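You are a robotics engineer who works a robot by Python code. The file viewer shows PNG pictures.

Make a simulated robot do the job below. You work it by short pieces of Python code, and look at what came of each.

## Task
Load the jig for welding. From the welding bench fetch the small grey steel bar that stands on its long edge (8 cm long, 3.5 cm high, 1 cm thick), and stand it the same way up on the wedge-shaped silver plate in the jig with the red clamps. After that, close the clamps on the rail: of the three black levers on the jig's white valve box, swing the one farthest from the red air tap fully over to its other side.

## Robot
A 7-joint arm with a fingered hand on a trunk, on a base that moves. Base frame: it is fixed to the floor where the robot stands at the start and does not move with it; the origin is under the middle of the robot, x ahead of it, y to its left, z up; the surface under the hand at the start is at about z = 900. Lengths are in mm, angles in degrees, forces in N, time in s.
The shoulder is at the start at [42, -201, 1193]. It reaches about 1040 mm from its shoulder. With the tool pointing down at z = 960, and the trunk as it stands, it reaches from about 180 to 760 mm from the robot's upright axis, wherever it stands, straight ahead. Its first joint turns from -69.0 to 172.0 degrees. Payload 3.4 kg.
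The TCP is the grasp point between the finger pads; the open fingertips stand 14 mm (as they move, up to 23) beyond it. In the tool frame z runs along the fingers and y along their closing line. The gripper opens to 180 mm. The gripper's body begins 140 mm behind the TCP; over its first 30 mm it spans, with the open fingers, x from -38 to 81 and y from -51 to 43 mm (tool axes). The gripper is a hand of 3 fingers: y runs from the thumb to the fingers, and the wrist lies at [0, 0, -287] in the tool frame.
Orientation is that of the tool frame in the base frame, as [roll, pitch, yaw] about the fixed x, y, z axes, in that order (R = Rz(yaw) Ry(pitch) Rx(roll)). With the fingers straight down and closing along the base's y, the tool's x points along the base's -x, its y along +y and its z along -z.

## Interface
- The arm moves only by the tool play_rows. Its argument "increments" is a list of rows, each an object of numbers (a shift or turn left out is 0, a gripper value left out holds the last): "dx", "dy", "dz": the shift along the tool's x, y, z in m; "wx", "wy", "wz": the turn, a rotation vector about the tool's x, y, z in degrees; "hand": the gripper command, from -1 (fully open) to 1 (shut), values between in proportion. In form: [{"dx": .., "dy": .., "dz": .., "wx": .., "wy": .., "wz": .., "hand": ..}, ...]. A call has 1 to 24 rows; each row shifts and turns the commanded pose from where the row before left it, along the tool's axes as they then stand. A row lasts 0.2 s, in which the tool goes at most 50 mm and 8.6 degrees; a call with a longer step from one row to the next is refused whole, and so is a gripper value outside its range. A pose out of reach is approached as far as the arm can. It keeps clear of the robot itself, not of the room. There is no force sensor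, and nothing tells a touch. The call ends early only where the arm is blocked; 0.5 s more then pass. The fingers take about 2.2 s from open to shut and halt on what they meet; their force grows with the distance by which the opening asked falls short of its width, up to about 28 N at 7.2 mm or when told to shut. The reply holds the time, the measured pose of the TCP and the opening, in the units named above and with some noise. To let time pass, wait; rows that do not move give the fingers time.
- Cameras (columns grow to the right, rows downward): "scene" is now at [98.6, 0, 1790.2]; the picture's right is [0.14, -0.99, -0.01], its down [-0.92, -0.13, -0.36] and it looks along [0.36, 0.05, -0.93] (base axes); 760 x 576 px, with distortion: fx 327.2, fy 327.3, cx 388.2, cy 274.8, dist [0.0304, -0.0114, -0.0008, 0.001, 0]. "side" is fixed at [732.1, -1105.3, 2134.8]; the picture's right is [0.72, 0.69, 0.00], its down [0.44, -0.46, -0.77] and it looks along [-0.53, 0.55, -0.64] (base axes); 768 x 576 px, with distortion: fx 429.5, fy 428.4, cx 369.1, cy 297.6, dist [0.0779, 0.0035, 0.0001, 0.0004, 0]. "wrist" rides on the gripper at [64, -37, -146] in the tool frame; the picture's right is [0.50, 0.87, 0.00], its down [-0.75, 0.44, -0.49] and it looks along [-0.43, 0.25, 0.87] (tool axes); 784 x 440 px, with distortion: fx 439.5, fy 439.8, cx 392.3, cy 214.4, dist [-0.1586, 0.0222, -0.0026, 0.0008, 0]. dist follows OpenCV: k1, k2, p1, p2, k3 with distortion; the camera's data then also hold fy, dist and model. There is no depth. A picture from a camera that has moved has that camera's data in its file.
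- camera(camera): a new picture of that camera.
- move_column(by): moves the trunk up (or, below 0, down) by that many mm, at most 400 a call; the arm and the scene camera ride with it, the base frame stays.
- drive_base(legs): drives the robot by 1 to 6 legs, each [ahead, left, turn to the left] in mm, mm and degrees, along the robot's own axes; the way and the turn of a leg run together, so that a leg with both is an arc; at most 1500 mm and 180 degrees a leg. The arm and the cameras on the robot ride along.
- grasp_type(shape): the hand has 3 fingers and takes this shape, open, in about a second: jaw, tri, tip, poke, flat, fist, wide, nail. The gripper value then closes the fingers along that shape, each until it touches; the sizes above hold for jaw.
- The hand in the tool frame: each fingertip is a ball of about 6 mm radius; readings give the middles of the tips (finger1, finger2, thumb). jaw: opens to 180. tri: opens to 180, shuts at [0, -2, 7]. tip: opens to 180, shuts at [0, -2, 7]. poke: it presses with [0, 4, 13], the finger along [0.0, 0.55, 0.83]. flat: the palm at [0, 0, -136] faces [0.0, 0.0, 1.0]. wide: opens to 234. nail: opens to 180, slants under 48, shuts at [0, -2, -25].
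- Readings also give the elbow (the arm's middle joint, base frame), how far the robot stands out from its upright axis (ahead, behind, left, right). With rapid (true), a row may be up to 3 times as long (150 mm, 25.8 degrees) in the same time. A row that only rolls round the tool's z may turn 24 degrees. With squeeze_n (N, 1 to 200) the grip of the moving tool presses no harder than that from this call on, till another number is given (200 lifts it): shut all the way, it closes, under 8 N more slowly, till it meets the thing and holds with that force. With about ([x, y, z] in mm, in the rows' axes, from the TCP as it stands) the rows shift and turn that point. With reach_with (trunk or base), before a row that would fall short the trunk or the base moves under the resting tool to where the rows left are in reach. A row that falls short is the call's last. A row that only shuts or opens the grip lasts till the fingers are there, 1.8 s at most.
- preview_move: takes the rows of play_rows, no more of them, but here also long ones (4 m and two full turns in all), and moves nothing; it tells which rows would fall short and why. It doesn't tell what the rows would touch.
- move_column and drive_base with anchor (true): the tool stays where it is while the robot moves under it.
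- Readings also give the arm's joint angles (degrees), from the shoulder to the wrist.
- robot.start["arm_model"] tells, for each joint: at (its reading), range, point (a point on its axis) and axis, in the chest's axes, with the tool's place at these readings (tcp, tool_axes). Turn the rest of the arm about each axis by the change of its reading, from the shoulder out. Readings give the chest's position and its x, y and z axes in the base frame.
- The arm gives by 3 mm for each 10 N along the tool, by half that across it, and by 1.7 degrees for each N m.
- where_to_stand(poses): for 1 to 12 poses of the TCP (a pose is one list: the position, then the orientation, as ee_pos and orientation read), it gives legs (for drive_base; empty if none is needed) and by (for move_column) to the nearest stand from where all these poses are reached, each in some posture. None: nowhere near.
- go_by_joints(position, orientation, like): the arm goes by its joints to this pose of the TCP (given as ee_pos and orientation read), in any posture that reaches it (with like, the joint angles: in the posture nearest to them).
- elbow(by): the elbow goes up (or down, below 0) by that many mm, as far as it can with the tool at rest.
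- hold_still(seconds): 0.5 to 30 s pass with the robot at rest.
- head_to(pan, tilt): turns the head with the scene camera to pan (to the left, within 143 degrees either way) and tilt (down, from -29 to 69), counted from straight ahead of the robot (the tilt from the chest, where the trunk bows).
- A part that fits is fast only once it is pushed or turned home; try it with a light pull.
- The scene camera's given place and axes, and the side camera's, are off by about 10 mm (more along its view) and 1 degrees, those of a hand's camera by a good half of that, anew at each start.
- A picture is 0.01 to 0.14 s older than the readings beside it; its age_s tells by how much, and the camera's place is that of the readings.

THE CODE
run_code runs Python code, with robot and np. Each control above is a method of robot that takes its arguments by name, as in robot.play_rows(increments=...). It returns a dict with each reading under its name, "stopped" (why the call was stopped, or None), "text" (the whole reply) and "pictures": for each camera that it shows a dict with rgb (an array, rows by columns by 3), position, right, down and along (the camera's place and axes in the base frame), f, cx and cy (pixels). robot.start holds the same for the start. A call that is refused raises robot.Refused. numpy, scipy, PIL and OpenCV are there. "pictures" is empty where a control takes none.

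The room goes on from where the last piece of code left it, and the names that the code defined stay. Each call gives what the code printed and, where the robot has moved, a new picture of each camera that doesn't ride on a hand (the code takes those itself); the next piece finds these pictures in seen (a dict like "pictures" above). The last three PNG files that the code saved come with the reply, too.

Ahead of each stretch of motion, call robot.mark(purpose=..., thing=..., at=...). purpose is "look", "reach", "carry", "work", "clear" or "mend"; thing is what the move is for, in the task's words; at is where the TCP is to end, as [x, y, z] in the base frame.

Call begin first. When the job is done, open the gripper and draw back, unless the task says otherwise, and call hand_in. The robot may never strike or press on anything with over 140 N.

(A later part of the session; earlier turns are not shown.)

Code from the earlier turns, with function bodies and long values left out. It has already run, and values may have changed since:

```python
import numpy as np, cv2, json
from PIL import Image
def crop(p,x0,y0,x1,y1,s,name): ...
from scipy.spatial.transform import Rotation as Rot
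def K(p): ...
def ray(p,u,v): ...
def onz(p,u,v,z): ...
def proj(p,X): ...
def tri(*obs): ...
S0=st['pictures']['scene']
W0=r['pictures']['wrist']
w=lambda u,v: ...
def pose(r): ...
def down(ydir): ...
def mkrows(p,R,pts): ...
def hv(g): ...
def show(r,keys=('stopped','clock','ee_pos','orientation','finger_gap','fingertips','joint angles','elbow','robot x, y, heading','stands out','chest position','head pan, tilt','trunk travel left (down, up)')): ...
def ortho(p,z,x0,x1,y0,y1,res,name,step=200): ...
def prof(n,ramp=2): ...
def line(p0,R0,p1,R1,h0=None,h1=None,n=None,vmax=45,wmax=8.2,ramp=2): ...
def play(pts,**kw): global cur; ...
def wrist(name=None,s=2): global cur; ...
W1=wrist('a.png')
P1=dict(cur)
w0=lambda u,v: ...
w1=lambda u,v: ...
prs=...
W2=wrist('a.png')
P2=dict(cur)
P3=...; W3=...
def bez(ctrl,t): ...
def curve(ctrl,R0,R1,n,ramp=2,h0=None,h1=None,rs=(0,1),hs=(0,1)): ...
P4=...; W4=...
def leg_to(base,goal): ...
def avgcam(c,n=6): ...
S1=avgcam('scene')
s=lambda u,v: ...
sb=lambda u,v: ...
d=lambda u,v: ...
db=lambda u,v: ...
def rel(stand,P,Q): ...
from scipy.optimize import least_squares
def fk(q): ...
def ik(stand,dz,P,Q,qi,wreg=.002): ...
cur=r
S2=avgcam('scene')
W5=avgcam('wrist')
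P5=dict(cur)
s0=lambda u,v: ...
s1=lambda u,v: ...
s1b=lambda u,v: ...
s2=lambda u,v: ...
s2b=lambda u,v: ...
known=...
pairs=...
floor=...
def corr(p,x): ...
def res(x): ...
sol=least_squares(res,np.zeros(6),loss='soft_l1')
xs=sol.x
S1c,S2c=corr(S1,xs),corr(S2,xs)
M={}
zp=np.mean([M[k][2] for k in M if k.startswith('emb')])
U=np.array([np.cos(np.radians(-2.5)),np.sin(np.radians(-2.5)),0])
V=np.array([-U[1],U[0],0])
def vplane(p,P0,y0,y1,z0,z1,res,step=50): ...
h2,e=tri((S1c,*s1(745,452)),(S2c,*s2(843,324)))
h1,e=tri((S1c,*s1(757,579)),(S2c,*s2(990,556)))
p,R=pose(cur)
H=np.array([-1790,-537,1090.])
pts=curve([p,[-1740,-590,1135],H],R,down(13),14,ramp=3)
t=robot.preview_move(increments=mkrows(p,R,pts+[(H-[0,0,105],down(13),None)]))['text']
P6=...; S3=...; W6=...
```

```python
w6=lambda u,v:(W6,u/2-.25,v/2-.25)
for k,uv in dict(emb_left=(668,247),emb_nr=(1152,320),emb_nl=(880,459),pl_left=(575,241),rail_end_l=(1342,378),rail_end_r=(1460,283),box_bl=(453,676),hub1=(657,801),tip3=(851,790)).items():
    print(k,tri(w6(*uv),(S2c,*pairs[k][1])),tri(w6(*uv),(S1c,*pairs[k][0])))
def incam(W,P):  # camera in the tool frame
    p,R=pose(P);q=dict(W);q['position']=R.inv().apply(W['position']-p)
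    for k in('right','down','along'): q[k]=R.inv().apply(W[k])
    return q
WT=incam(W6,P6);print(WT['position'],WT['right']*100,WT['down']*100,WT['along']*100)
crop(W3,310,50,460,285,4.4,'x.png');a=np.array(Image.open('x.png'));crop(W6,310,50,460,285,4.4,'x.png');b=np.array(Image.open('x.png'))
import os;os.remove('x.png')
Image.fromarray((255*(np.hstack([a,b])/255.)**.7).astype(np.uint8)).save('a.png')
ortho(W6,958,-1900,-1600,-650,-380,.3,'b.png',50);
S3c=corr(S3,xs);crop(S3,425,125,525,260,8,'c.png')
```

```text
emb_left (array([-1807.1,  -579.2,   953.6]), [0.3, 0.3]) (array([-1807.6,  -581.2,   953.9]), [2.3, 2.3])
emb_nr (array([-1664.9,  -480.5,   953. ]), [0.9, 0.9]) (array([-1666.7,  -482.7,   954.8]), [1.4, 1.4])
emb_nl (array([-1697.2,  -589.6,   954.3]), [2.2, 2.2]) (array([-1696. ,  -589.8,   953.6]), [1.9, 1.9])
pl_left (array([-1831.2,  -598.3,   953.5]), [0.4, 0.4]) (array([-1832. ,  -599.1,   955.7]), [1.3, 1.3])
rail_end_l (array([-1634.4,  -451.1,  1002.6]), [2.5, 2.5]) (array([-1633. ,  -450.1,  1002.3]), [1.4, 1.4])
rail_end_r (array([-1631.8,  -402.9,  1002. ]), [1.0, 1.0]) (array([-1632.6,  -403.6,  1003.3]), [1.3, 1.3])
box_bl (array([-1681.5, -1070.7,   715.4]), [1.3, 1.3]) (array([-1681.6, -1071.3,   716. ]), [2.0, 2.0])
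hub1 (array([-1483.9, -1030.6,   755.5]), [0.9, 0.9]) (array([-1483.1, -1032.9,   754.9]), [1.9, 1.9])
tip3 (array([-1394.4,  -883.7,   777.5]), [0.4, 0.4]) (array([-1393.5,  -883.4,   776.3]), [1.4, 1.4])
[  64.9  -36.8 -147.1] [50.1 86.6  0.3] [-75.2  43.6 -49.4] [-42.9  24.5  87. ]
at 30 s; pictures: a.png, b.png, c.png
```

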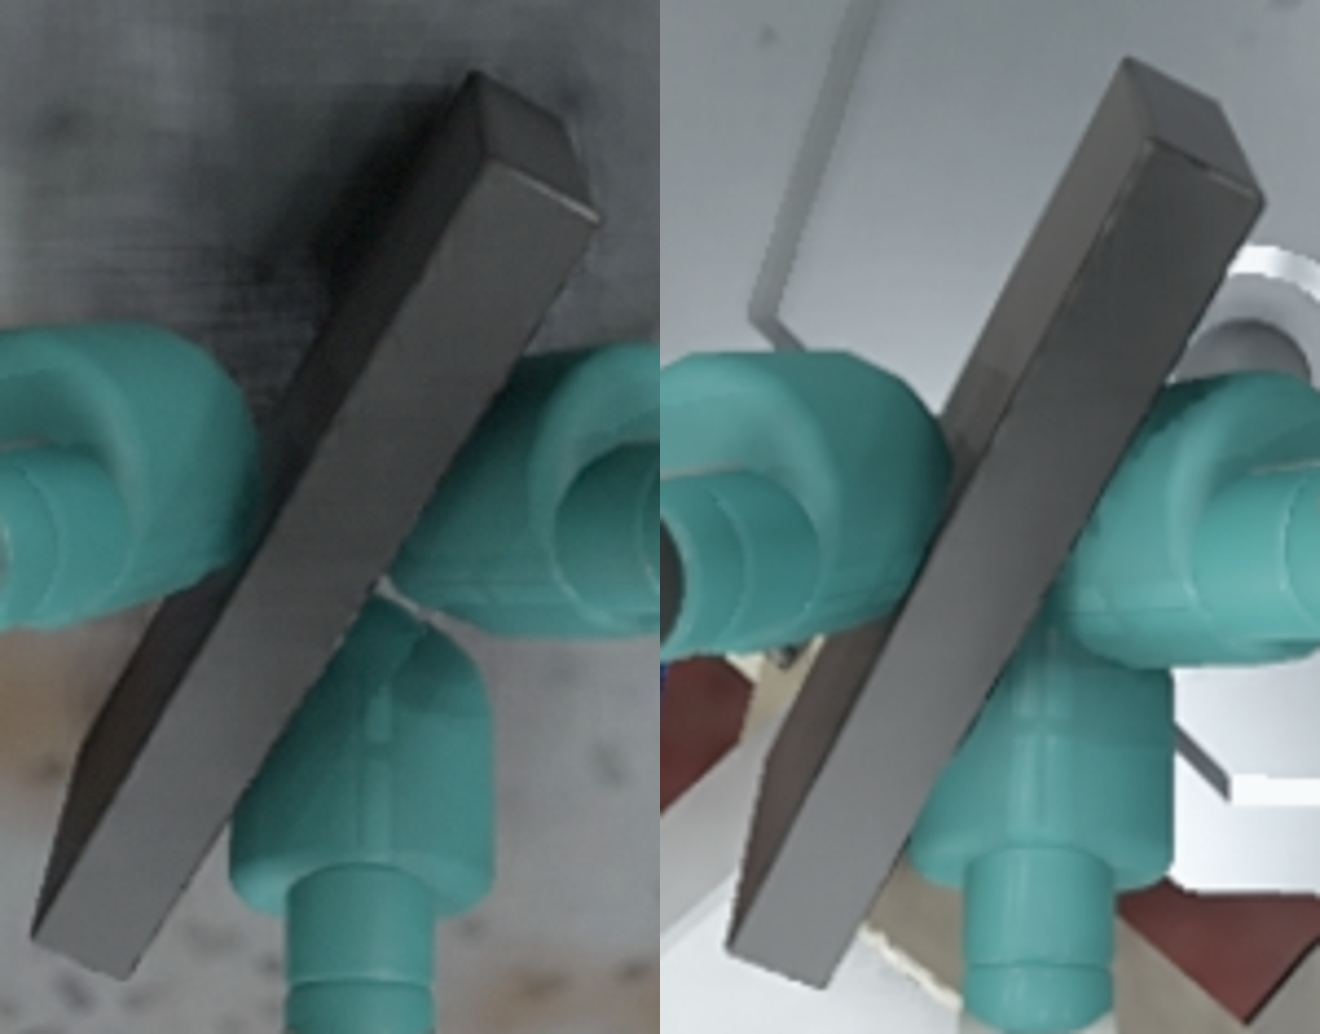

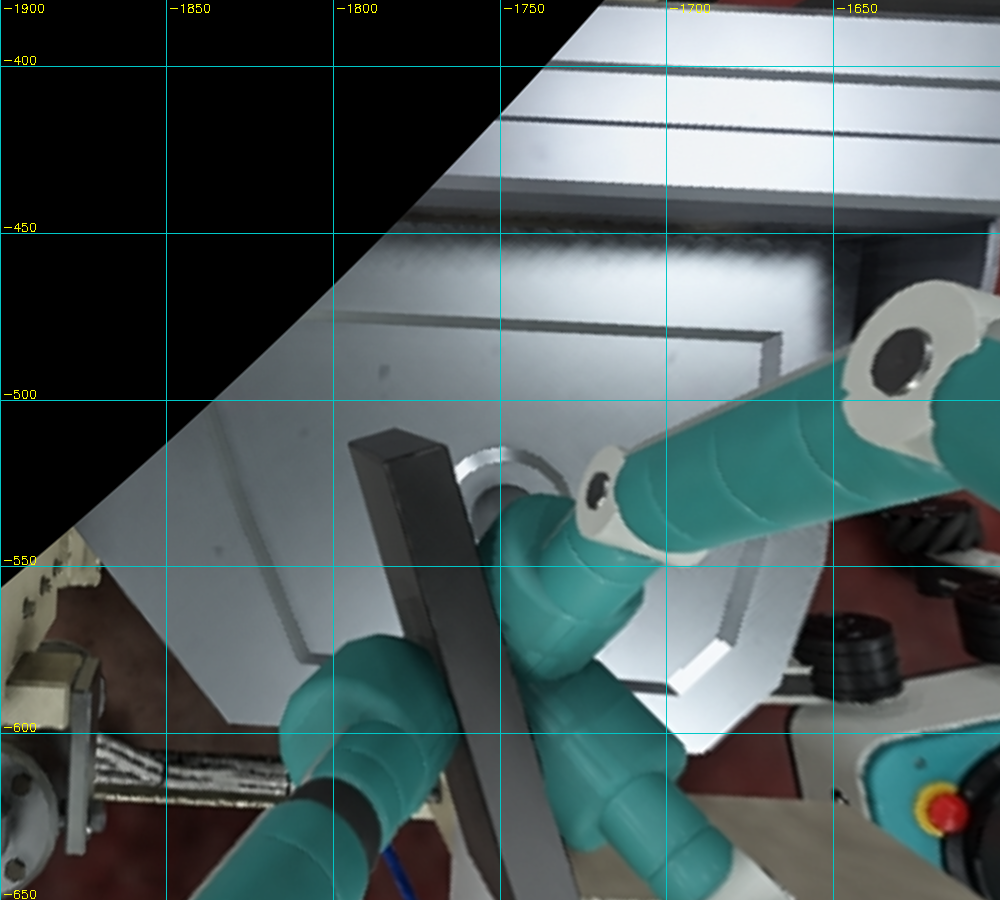

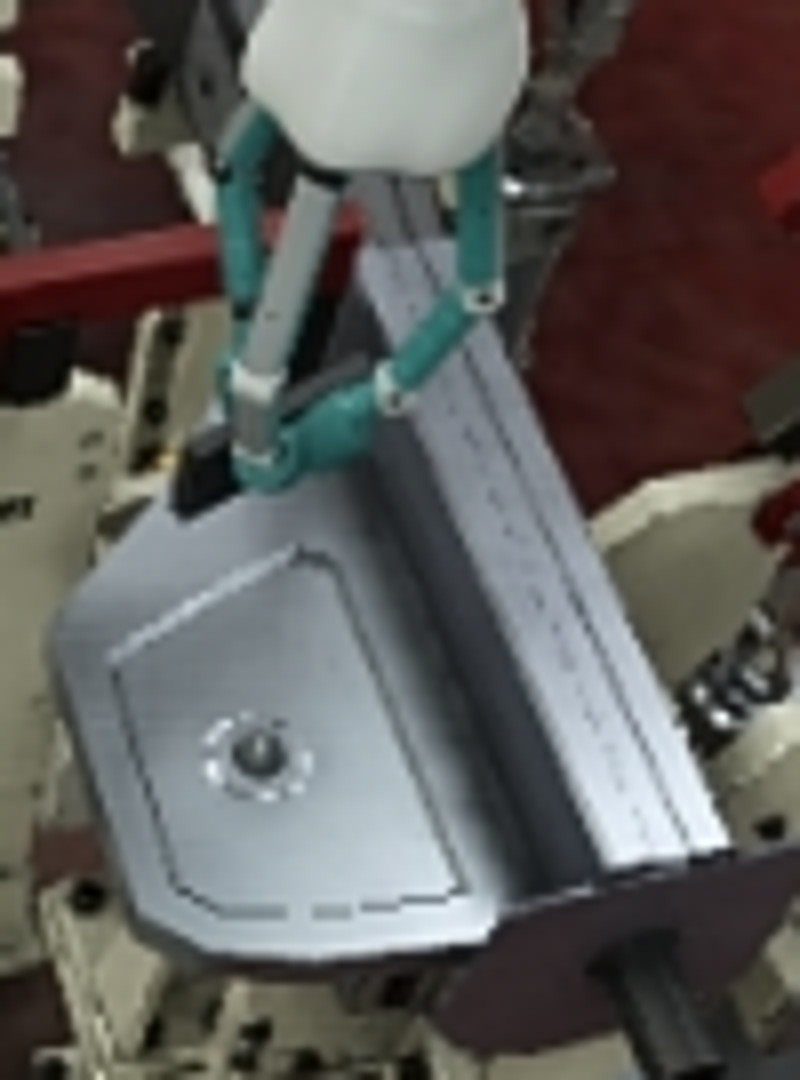

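```python
BC=np.array([[40,-5,17.5],[40,5,17.5],[40,-5,-17.5],[40,5,-17.5],[-40,-5,-17.5],[-40,5,-17.5],[-40,-5,17.5]])
def fitbar(WT,uv,idx=None):
    B=BC if idx is None else BC[idx]
    def f(x): return (proj(WT,Rot.from_rotvec(x[3:],degrees=True).apply(B)+x[:3])-uv).ravel()
    s_=least_squares(f,[0,-4,12,0,0,0]);return s_.x,np.abs(s_.fun).max()
cv=lambda L,off=0:np.array([[310+(u-off)/4.4-.5,50+v/4.4-.5] for u,v in L])
WT=dict(W6);WT.update(position=np.array([64,-37,-146.]))
WTs=[incam(W,P) for W,P in((W1,P1),(W2,P2),(W3,P3),(W4,P4),(W5,P5),(W6,P6))]
for k in('right','down','along'): WT[k]=np.mean([w_[k] for w_ in WTs],0)
x3=fitbar(WT,cv([(474,72),(563,116),(487,160),(601,216),(31,938),(129,981),(82,748)]));print(x3)
x6=fitbar(WT,cv([(1127,57),(1217,101),(1149,139),(1266,202),(725,947),(825,988),(765,768)],660));print(x6)
im=ortho(S3c,953,-1900,-1600,-650,-380,.3,None,50)
def box_on(im,c,ang,x0=-1900,y1=-380,res=.3):
    a=np.radians(ang);e1=np.array([np.cos(a),np.sin(a)]);e2=np.array([-e1[1],e1[0]])
    P=np.array([c+e1*i*40+e2*j*5 for i,j in((1,1),(1,-1),(-1,-1),(-1,1))])
    cv2.polylines(im,[np.stack([(P[:,0]-x0)/res,(y1-P[:,1])/res],1).astype(np.int32)],True,(255,0,0),2)
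im2=ortho(W6,953,-1900,-1600,-650,-380,.3,None,50)
for i in(im,im2): box_on(i,np.array([-1794,-531]),106)
Image.fromarray(im).save('a.png');Image.fromarray(im2).save('b.png')
```

```text
(array([ 0.6, -7.5, 12.9, -0.8,  0.1, -0.7]), np.float64(1.5930381022087232))
(array([ 1.6, -6.5, 12.4,  0. , -1. , -3.2]), np.float64(2.245367270040987))
at 30 s; pictures: a.png, b.png
```

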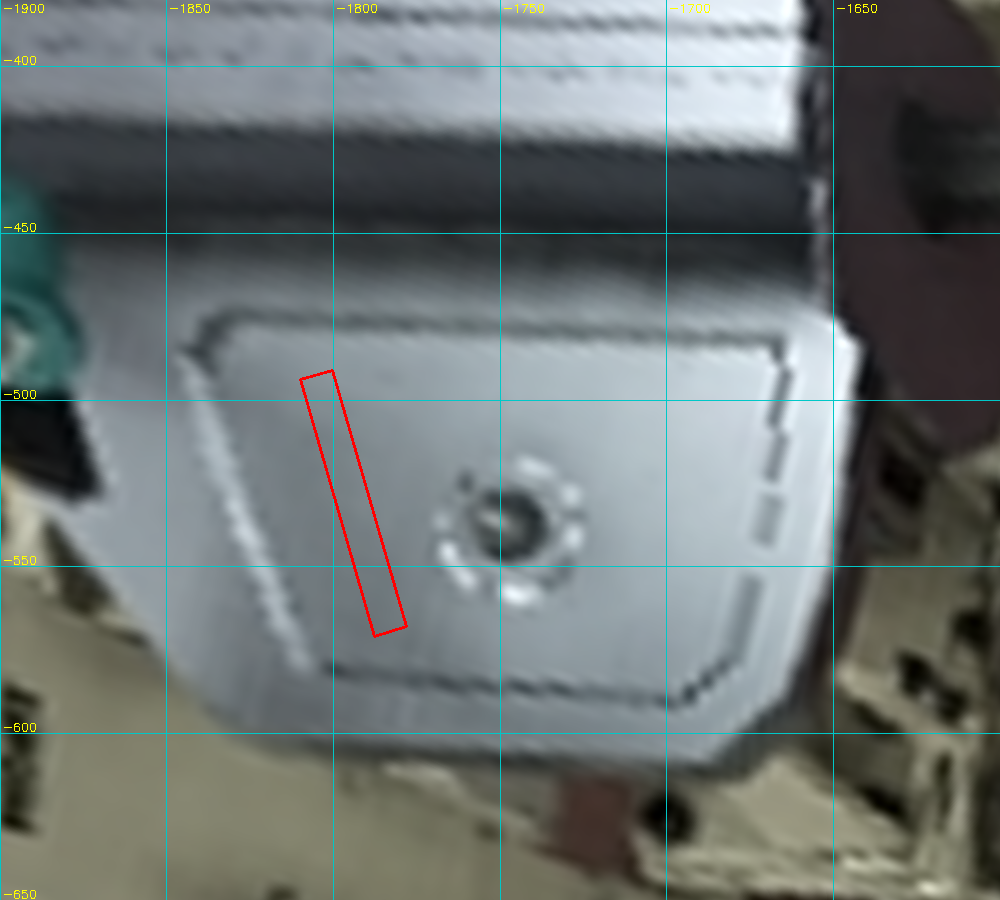

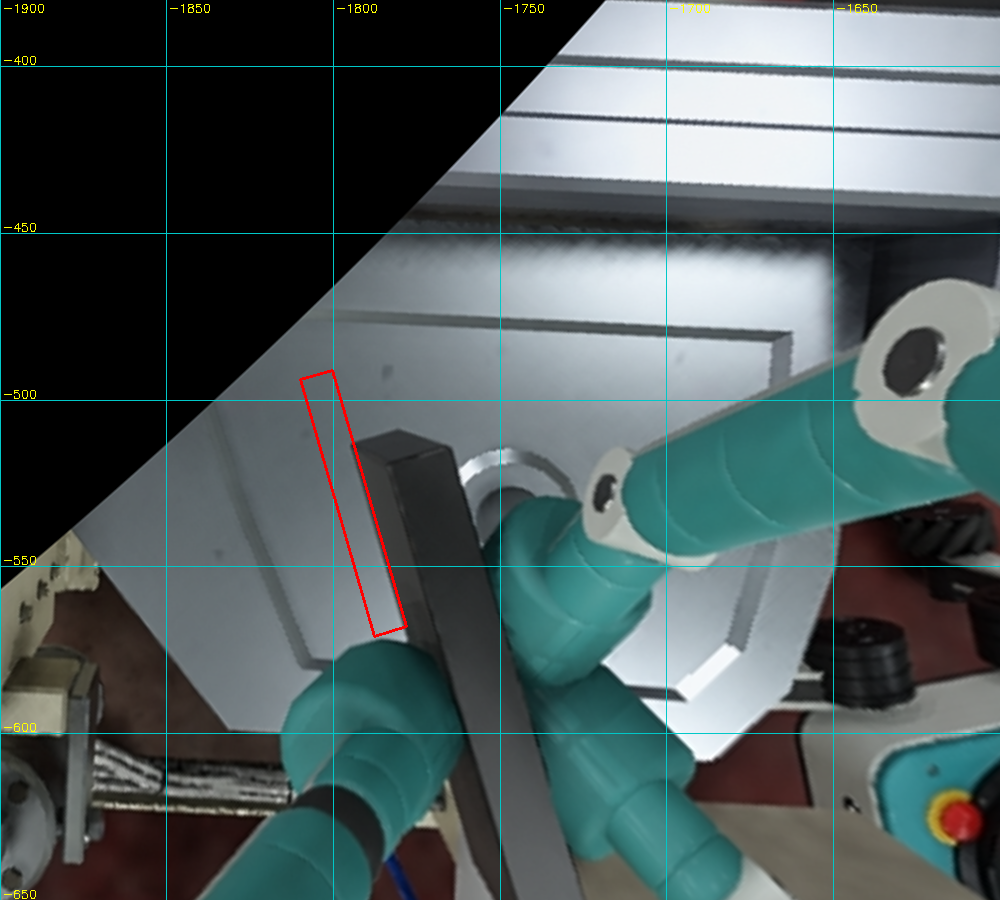

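```python
p,R=pose(cur)
RP=down(13)*Rot.from_euler('y',0.8,degrees=True)
T=np.array([-1788.5,-532,989.])
robot.mark(purpose='carry',thing='small grey steel bar',at=[-1788.5,-532,982])
pts=curve([p,T+[0,0,50],T],R,RP,8,ramp=3)
r=play(pts);show(r,('stopped','clock','ee_pos','orientation','finger_gap','fingertips'))
W7=avgcam('wrist');P7=dict(cur);S4=avgcam('scene')
Image.fromarray(W7['rgb']).resize((1568,880),Image.BICUBIC).save('a.png')
crop(S4,425,150,525,260,8,'b.png')
```

```text
stopped : None
clock : 32.2
ee_pos : [-1787.2, -531.5, 990.6]
orientation : [179.8, -0.6, 103.1]
finger_gap : 10.3
fingertips : [[4.7, 3.6, 5.8], [-1.8, 4.3, 6.1], [-0.2, -11.5, 6.2]]
at 32 s; pictures: scene, side, a.png, b.png
```

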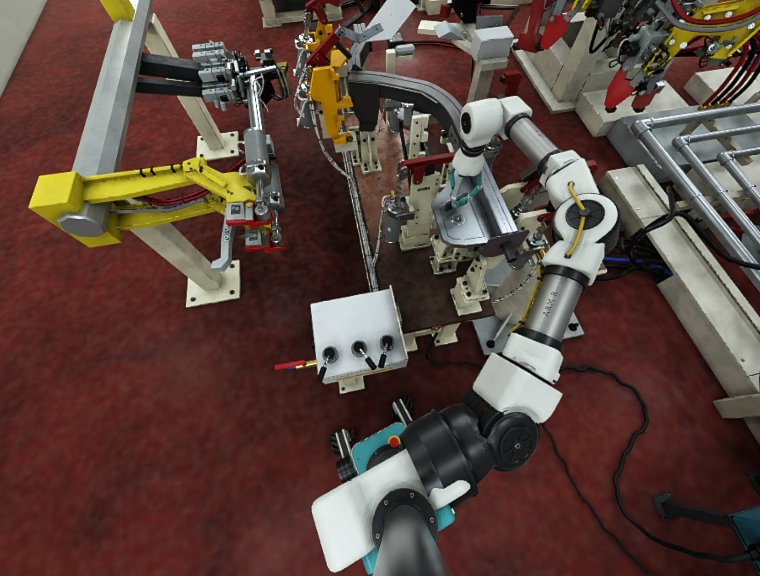

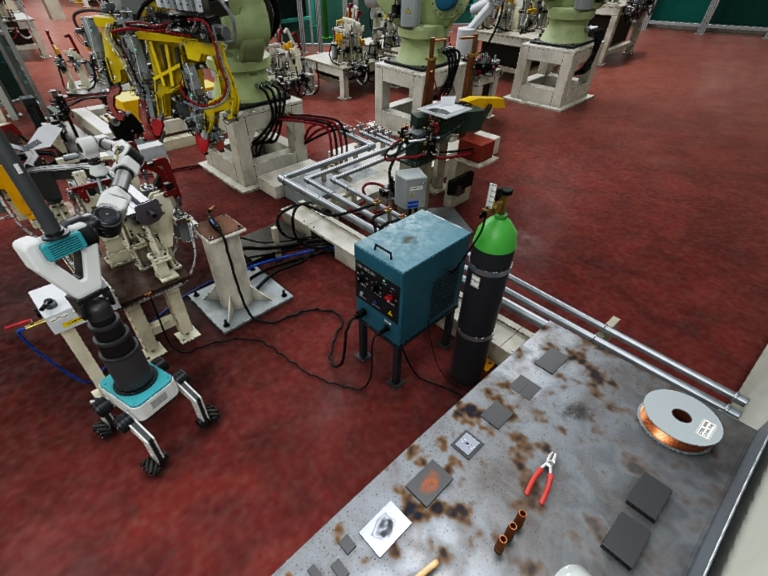

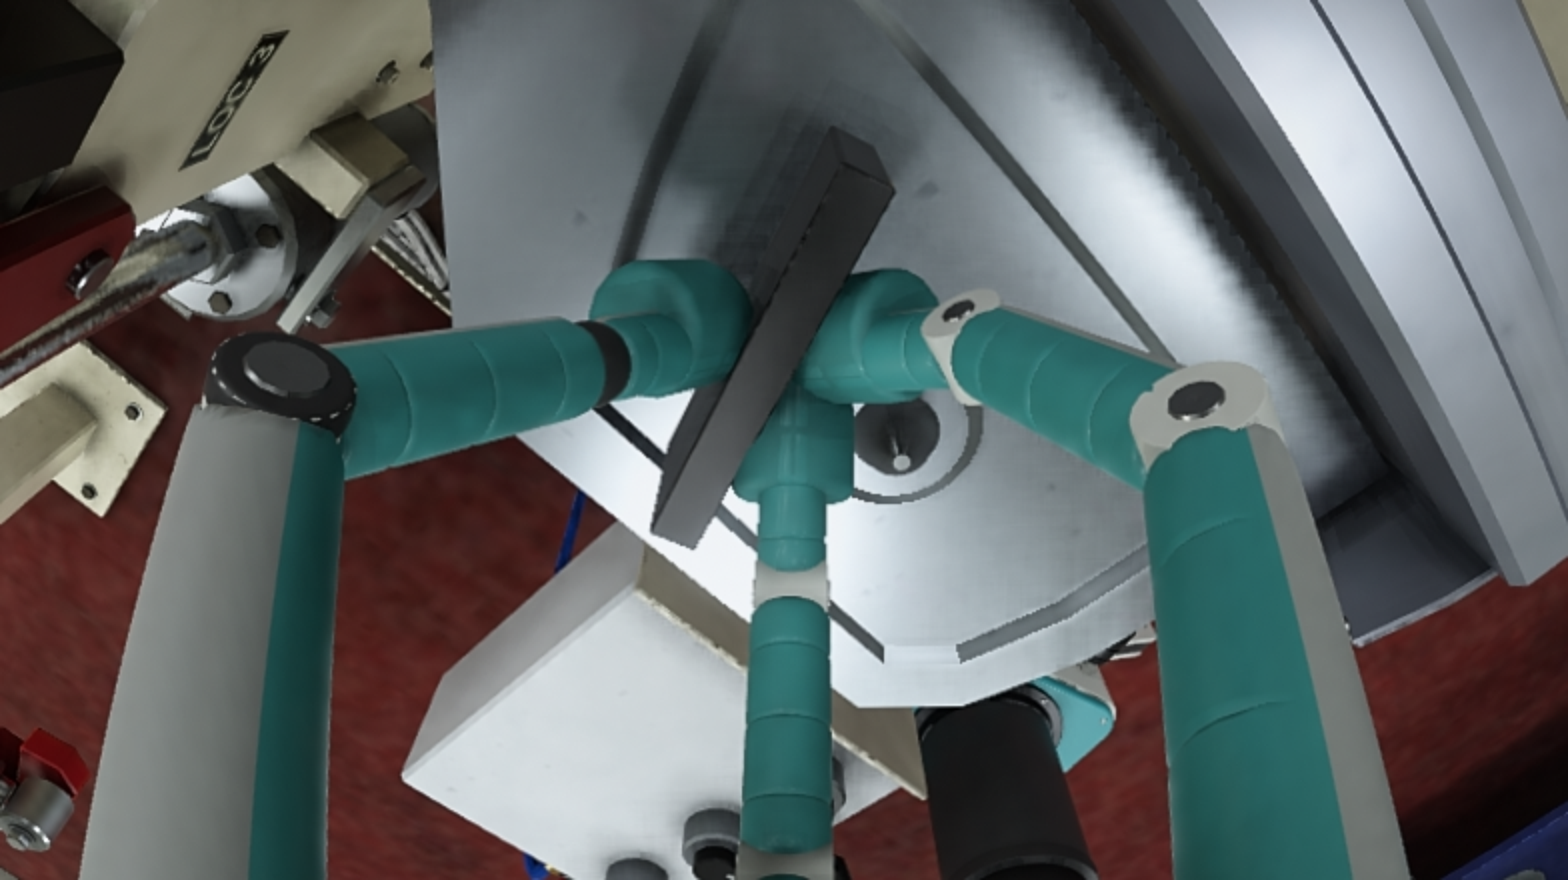

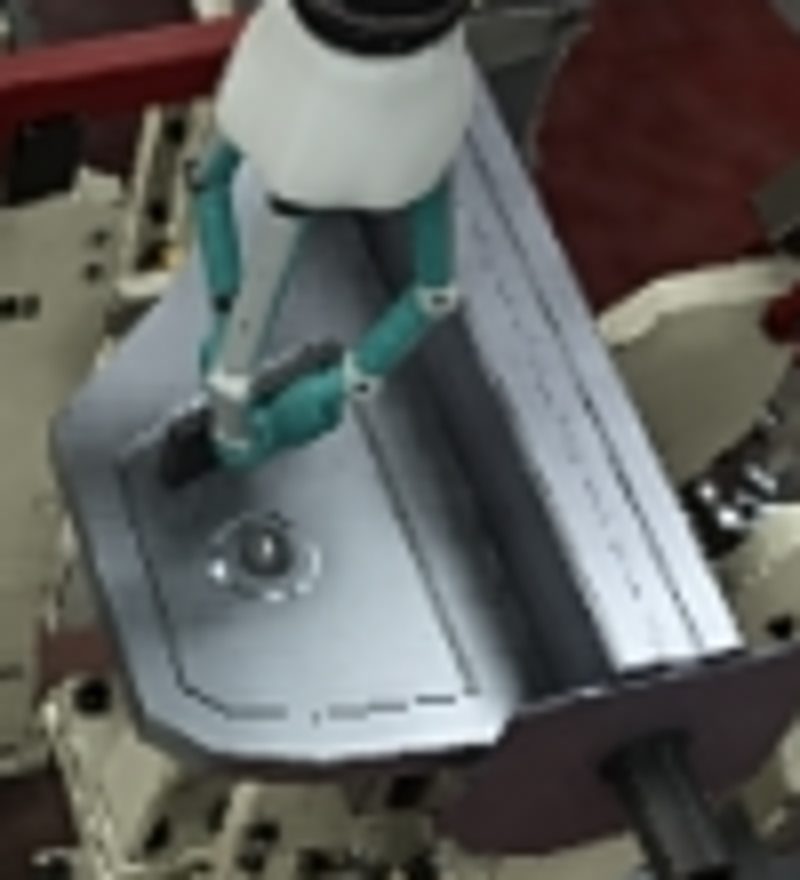

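```python
w7=lambda u,v:(W7,u/2-.25,v/2-.25)
for k,(a,b) in dict(spot=((905,99),(927,189)),spot2=((669,116),(580,218)),c_in1=((880,453),(885,645)),c_in2=((933,454),(958,645)),c_out1=((880,465),(884,662)),c_out2=((937,466),(960,662)),edge=((860,504),(860,706)),edge2=((938,505),(963,706)),rail=((1342,378),(1521,586)),box=((453,676),(402,775))).items():
    print(k,tri(w6(*a),w7(*b)))
im=ortho(W7,953,-1900,-1600,-650,-380,.3,None,50)
p,R=pose(cur);xb=x6[0];Bw=p+R.apply(Rot.from_rotvec(xb[3:],degrees=True).apply(np.array([[40,-5,17.5],[40,5,17.5],[-40,5,17.5],[-40,-5,17.5]]))+xb[:3]);print(Bw)
cv2.polylines(im,[np.stack([(Bw[:,0]+1900)/.3,(-380-Bw[:,1])/.3],1).astype(np.int32)],True,(255,0,0),2)
Image.fromarray(im).save('a.png')
```

```text
spot (array([-1779.4,  -491.8,   929.8]), [0.0, 0.0])
spot2 (array([-1835.1,  -547. ,   947.7]), [0.8, 0.8])
c_in1 (array([-1692.4,  -590.2,   942.8]), [0.4, 0.4])
c_in2 (array([-1676.7,  -575.7,   943.3]), [0.1, 0.1])
c_out1 (array([-1690.7,  -592.6,   946.9]), [0.6, 0.6])
c_out2 (array([-1673.9,  -577.6,   947. ]), [0.4, 0.4])
edge (array([-1683.5,  -610.1,   947.7]), [0.2, 0.2])
edge2 (array([-1660.6,  -588.6,   948.7]), [0.1, 0.1])
rail (array([-1630.2,  -448. ,   999.5]), [0.2, 0.2])
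box (array([-1678.5, -1084.6,   702. ]), [1.8, 1.8])
[[-1809.8  -494.3   960.4]
 [-1800.2  -491.5   960.5]
 [-1777.7  -568.3   961. ]
 [-1787.3  -571.1   961. ]]
at 32 s; pictures: a.png
```

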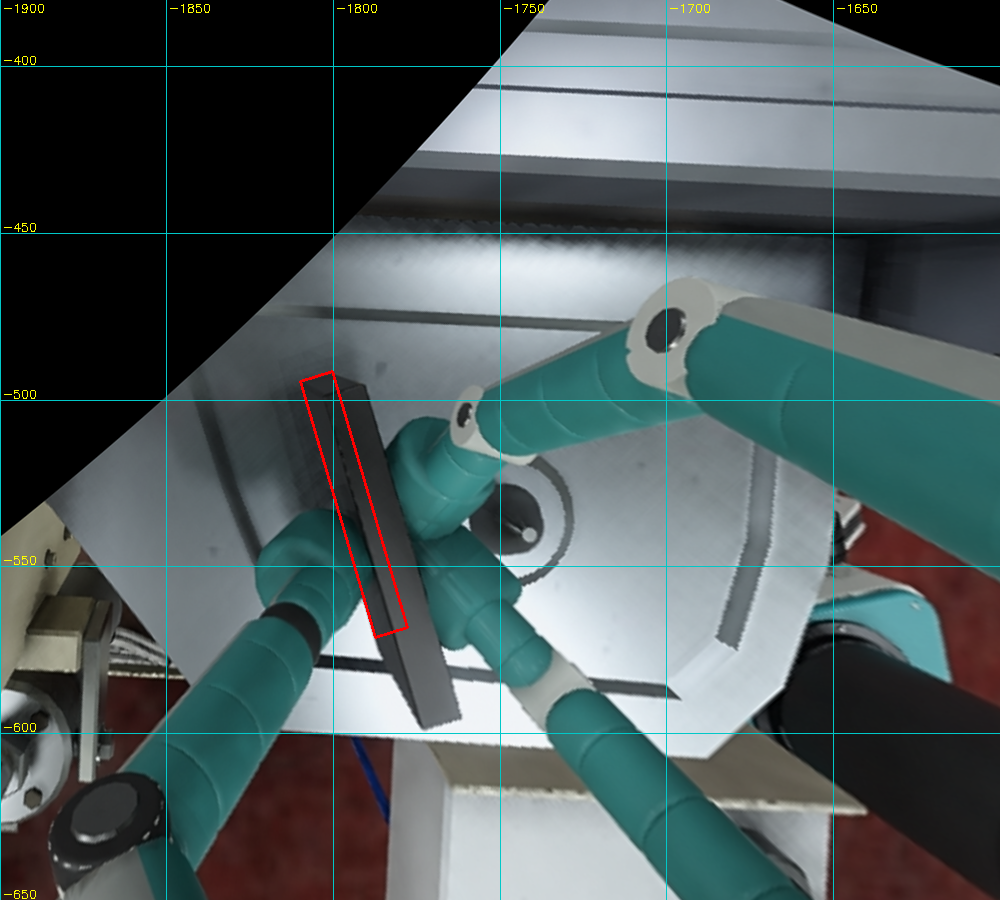

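```python
h=lambda u,v:(u/2-.25,v/2-.25)
views={'W0':W0,'W1':W1,'W2':W2,'W5':W5,'W6':W6,'W7':W7,'S0':S0,'S1':S1,'S2':S2}
obs={}
for i,(a,b) in enumerate(prs): obs['b%d'%i]={'W0':h(*a),'W1':h(*b)}
for i,(uv,_) in enumerate(known): obs['b%d'%i]['S0']=uv
obs['b0']['W2']=h(975,484);obs['b1']['W2']=h(1064,673);obs['b3']['W2']=h(654,589);obs['b4']['W2']=h(420,682);obs['b5']['W2']=h(581,838)
obs['b6']['W2']=h(895,201);obs['b7']['W2']=h(845,175);obs['b8']['W2']=h(680,547);obs['b9']['W2']=h(635,527)
for k,(a,b) in pairs.items():
    if k not in('pl_far','hinge'): obs[k]={'S1':a,'S2':b}
for k,uv in dict(emb_left=(668,247),emb_nr=(1152,320),emb_nl=(880,459),pl_left=(575,241),rail_end_l=(1342,378),rail_end_r=(1460,283),box_bl=(453,676),hub1=(657,801),tip3=(851,790),side_f=(921,691)).items(): obs[k]['W6']=h(*uv)
for k,uv in dict(emb_nl=(884,653),rail_end_l=(1521,586),box_bl=(402,775),side_f=(924,797)).items(): obs[k]['W7']=h(*uv)
obs['box_bl']['W5']=h(316,67)
for k,(a,b) in dict(spot=((905,99),(927,189)),spot2=((669,116),(580,218)),c_in1=((880,453),(885,645)),c_in2=((933,454),(958,645)),c_out1=((880,465),(884,662)),c_out2=((937,466),(960,662)),edge=((860,504),(860,706)),edge2=((938,505),(963,706)),fb1=((180,377),(133,411)),fb2=((133,454),(89,491)),fc=((146,479),(104,517)),loc=((372,84),(180,169)),bolt=((393,158),(267,237)),bolt2=((350,214),(220,302))).items(): obs[k]={'W6':h(*a),'W7':h(*b)}
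obs['fc'].update({'S1':floor[3][0],'S2':floor[3][1]})
for i in (0,1,2,4): obs['fl%d'%i]={'S1':floor[i][0],'S2':floor[i][1]}
def BA(views,obs,flo=()):
    vn=list(views);on=list(obs)
    X0=np.array([tri(*[(views[v],*uv) for v,uv in obs[k].items()])[0] for k in on])
    per={v:([i for i,k in enumerate(on) if v in obs[k]],np.array([obs[k][v] for k in on if v in obs[k]])) for v in vn}
    def cams(x): return {v:corr(views[v],(x[:6] if v[0]=='W' else x[6:12])+x[12+6*i:18+6*i]) for i,v in enumerate(vn)}
    n0=12+6*len(vn);fi=[on.index(k) for k in flo]
    def f(x):
        C_=cams(x);X=x[n0:].reshape(-1,3);o=[]
        for v in vn:
            if len(per[v][0]): o.append(((proj(C_[v],X[per[v][0]])-per[v][1])/(.7 if v[0]=='W' else .7)).ravel())
        o+=[x[:3]/.6,x[3:6]/4,x[6:9]/1,x[9:12]/12,(X[fi,2]-10)/5]
        for i,v in enumerate(vn): o+=[x[12+6*i:15+6*i]/.15,x[15+6*i:18+6*i]/(.7 if v[0]=='W' else 2)]
        return np.concatenate(o)
    s_=least_squares(f,np.r_[np.zeros(n0),X0.ravel()],loss='soft_l1',max_nfev=40)
    cov=np.linalg.inv(s_.jac.T@s_.jac);sd=np.sqrt(np.diag(cov))[n0:].reshape(-1,3)
    return s_.x[:12],cams(s_.x),dict(zip(on,s_.x[n0:].reshape(-1,3))),dict(zip(on,sd))
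xm,CC,XX,SD=BA(views,obs,['fc','fl0','fl1','fl2','fl4','fb1','fb2'])
print(np.round(xm,2).tolist())
for k in XX: print(k,XX[k],SD[k])
WTc=corr(WT,xm[:6])
print(fitbar(WTc,cv([(474,72),(563,116),(487,160),(601,216),(31,938),(129,981),(82,748)])))
print(fitbar(WTc,cv([(1127,57),(1217,101),(1149,139),(1266,202),(725,947),(825,988),(765,768)],660)))
```

```text
[0.17, -0.17, -0.26, 1.72, 1.09, 1.37, -0.9, 0.69, 0.88, -4.94, -2.21, -17.57]
b0 [ 480.7 -162.6  905.6] [1.1 1.  4.5]
b1 [ 411.4 -160.   906.4] [1.1 1.  4.4]
b2 [ 407.8 -249.4  907. ] [1.2 1.2 4.4]
b3 [490.1 -77.3 902.7] [1.3 1.4 4.5]
b4 [493.7   2.9 902.4] [1.6 2.  4.5]
b5 [413.7   4.8 903.7] [1.6 1.9 4.5]
b6 [ 559.  -176.4  936.1] [1.4 1.2 4.6]
b7 [ 566.8 -171.3  936.3] [1.4 1.2 4.6]
b8 [ 518.2 -108.2  937.2] [1.2 1.3 4.5]
b9 [ 526.2 -102.6  936.3] [1.3 1.4 4.5]
pin [-1747.8  -536.3   949. ] [7.1 3.4 9.7]
emb_left [-1806.4  -579.    952.2] [1.6 1.7 4.5]
emb_far [-1844.4  -484.2   948.8] [ 8.6  4.2 10.3]
emb_far2 [-1834.7  -472.6   949.4] [ 8.3  4.2 10.1]
emb_nr [-1665.3  -480.8   951.3] [2.  1.2 4.4]
emb_nl [-1695.2  -588.    950.9] [1.8 1.5 4.2]
pl_left [-1831.   -598.3   953.3] [1.7 2.  4.7]
rail_end_l [-1632.9  -448.4  1000.9] [2.1 1.3 4.1]
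rail_end_r [-1631.4  -401.5  1000.3] [2.3 1.5 4.3]
endplate_r [-1628.7  -366.2   995.5] [5.6 4.3 8.4]
tube [-1568.   -423.2   939.2] [5.3 3.9 9. ]
box_bl [-1680.7 -1072.5   711.1] [3.7 3.2 4.4]
box_br [-1662.9  -785.8   722.4] [ 7.6  2.8 13.8]
box_fr [-1405.5  -795.3   715.9] [ 4.6  3.  11.8]
hub1 [-1482.1 -1031.9   750.5] [3.8 3.4 4.7]
hub2 [-1475.8  -936.5   755.4] [ 5.4  3.5 12.1]
hub3 [-1470.2  -841.7   758.8] [ 5.1  3.  11.7]
tip1 [-1401.5 -1073.    768.1] [ 5.4  4.7 12.2]
tip2 [-1393.7  -903.3   767.1] [ 4.7  3.4 11.4]
tip3 [-1392.6  -883.7   771.9] [3.4 3.1 4.7]
h3in [-1429.2  -863.    762.4] [ 4.9  3.1 11.6]
h2in [-1430.1  -918.    767.6] [ 5.   3.4 11.7]
side_f [-1405.9  -791.4   734.8] [3.  2.5 4.6]
spot [-1782.5  -491.3   945.7] [2.2 1.4 7.2]
spot2 [-1834.1  -545.9   952.1] [1.6 2.1 6. ]
c_in1 [-1695.1  -587.2   947.8] [2.3 1.8 4.8]
c_in2 [-1679.9  -573.    948.3] [2.5 1.7 4.8]
c_out1 [-1693.3  -589.7   951.6] [2.3 1.8 4.7]
c_out2 [-1677.1  -574.9   951.8] [2.5 1.6 4.7]
edge [-1686.   -606.8   952.1] [2.4 1.9 4.7]
edge2 [-1663.9  -585.7   953.1] [2.6 1.7 4.7]
fb1 [-2190.  -1623.3    10.2] [ 8.9 10.5  5. ]
fb2 [-2200.4 -1846.     10.1] [10.  12.4  5. ]
fc [-2157.7 -1878.6    10.7] [10.  11.2  4.9]
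loc [-1918.1  -609.    935.3] [2.1 2.7 5.3]
bolt [-1916.8  -669.6   840.2] [2.5 4.3 7.6]
bolt2 [-1919.7  -707.    839.2] [2.5 4.5 6.9]
fl0 [-1459.1 -1098.3     9.1] [6.6 6.9 5.1]
fl1 [-1454.4  -964.1     8.7] [6.6 7.7 5.2]
fl2 [-1458.1  -301.6    10.4] [7.1 6.9 5. ]
fl4 [-2141.9 -1571.      9.6] [12.2  9.7  5. ]
(array([ 0.2, -5.9, 13.7, -0.5,  0.1, -0.8]), np.float64(1.593035301588614))
(array([ 1.2, -4.9, 13.2,  0.3, -0.9, -3.4]), np.float64(2.2453670688602756))
at 32 s; pictures: none, as the robot has not moved
```

```python
r=robot.play_rows(increments=[dict(dz=v/1000) for v in (4,4,3,2)]);cur=r
show(r,('stopped','clock','ee_pos','orientation','finger_gap','fingertips'))
W8=avgcam('wrist');P8=dict(cur)
print(incam(W8,P8)['position'],W8['position']-W7['position'])
def side(ps,box,s,name,g=.7):
    ims=[np.array(Image.fromarray(p['rgb']).crop(box).resize((int((box[2]-box[0])*s),int((box[3]-box[1])*s)),Image.BICUBIC)) for p in ps]
    Image.fromarray((255*(np.hstack(ims)/255.)**g).astype(np.uint8)).save(name)
side([W7,W8],(310,50,460,285),4.4,'a.png')
Image.fromarray(W8['rgb']).resize((1568,880),Image.BICUBIC).save('b.png')
```

```text
stopped : None
clock : 33.2
ee_pos : [-1788.5, -531.9, 980.7]
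orientation : [-179.9, -0.6, 103.1]
finger_gap : 10.4
fingertips : [[4.7, 3.6, 5.8], [-1.8, 4.3, 6.1], [-0.2, -11.5, 6.2]]
[  63.7  -37.5 -146.6] [ 0.3 -0.7 -9. ]
at 33 s; pictures: scene, side, a.png, b.png
```

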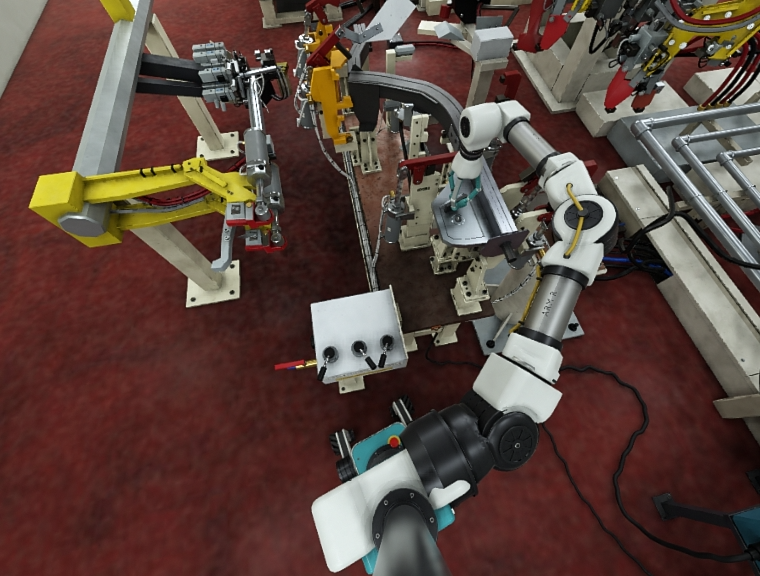

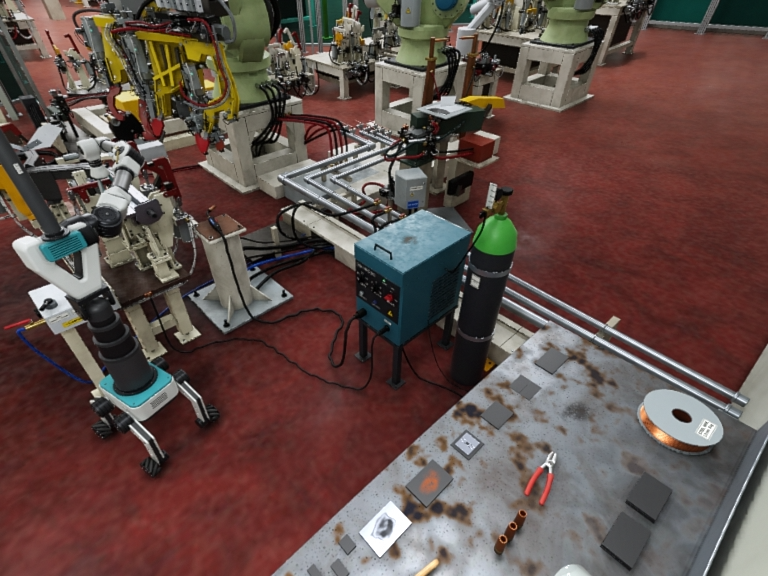

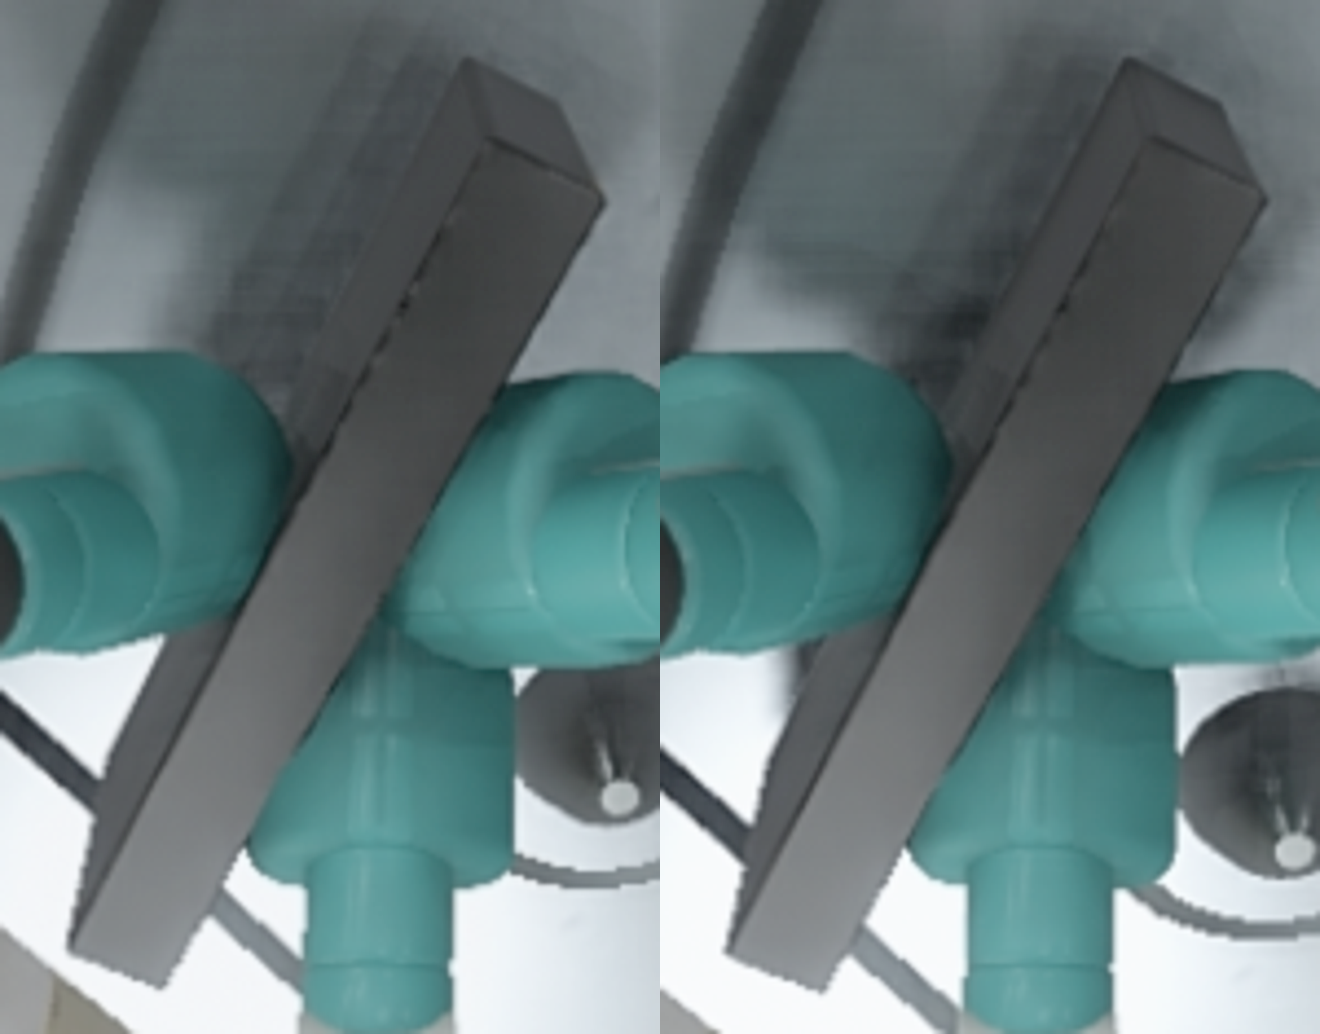

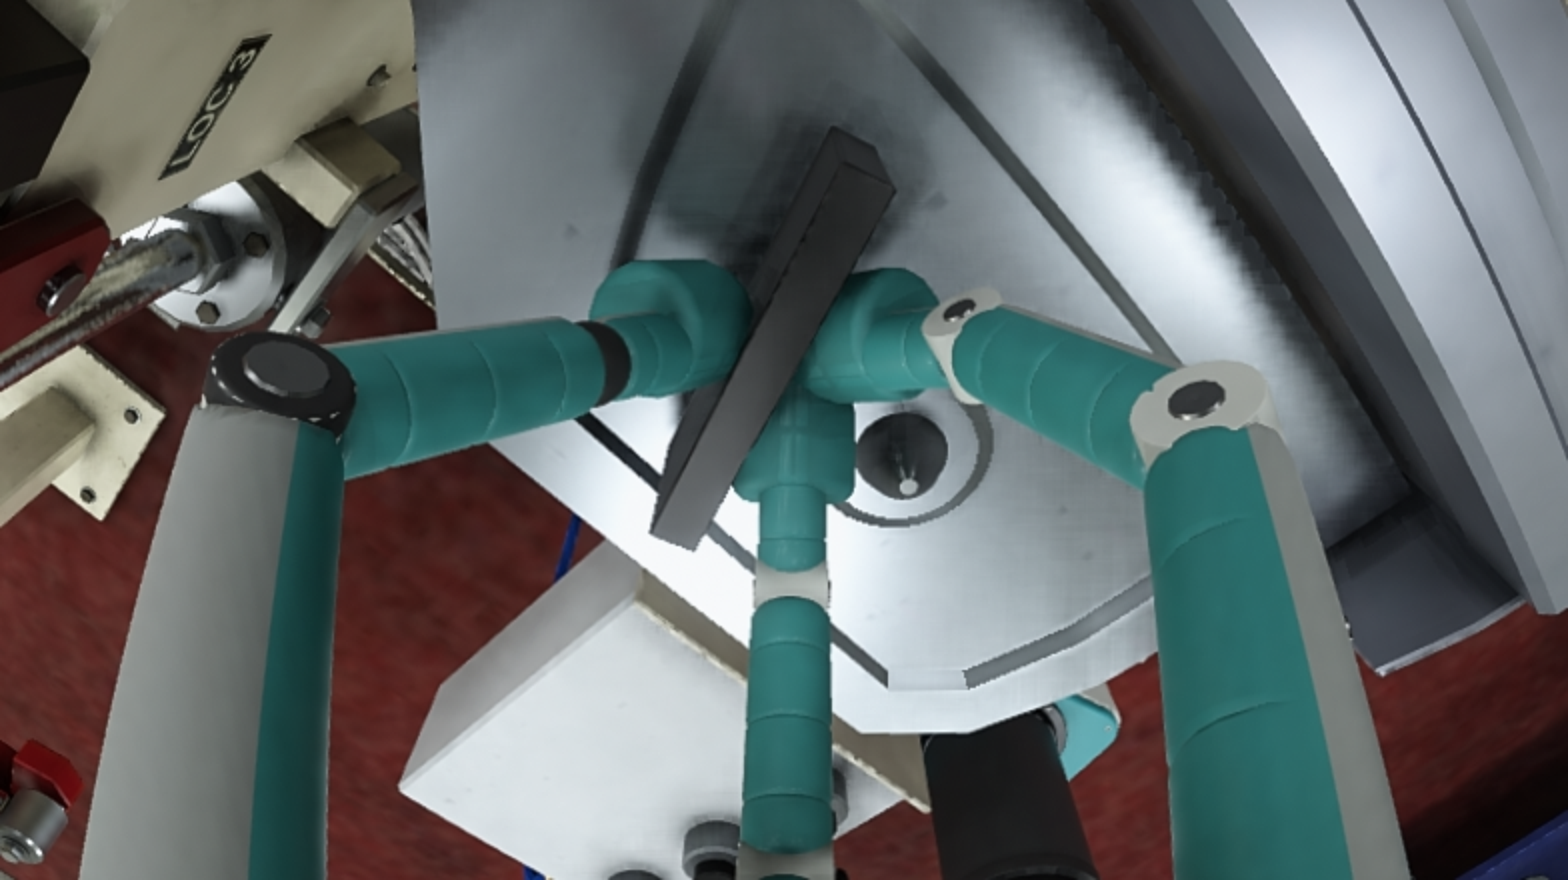

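```python
robot.mark(purpose='clear',thing='small grey steel bar',at=[-1788.5,-532,1060])
r=robot.play_rows(increments=[dict(hand=hv(14)),dict(hand=hv(48))]);cur=r
show(r,('stopped','clock','ee_pos','orientation','finger_gap','fingertips'))
W9=avgcam('wrist');P9=dict(cur)
print(W9['position']-W8['position'])
side([W8,W9],(310,50,460,285),4.4,'a.png')
```

```text
stopped : None
clock : 34.6
ee_pos : [-1787.7, -530.6, 975.1]
orientation : [179.8, -0.7, 103.1]
finger_gap : 48.5
fingertips : [[25.5, 14.2, 6.8], [-26.0, 15.3, 7.1], [-0.4, -31.8, 7.2]]
[-0.5  0.7 -4.1]
at 35 s; pictures: scene, side, a.png
```

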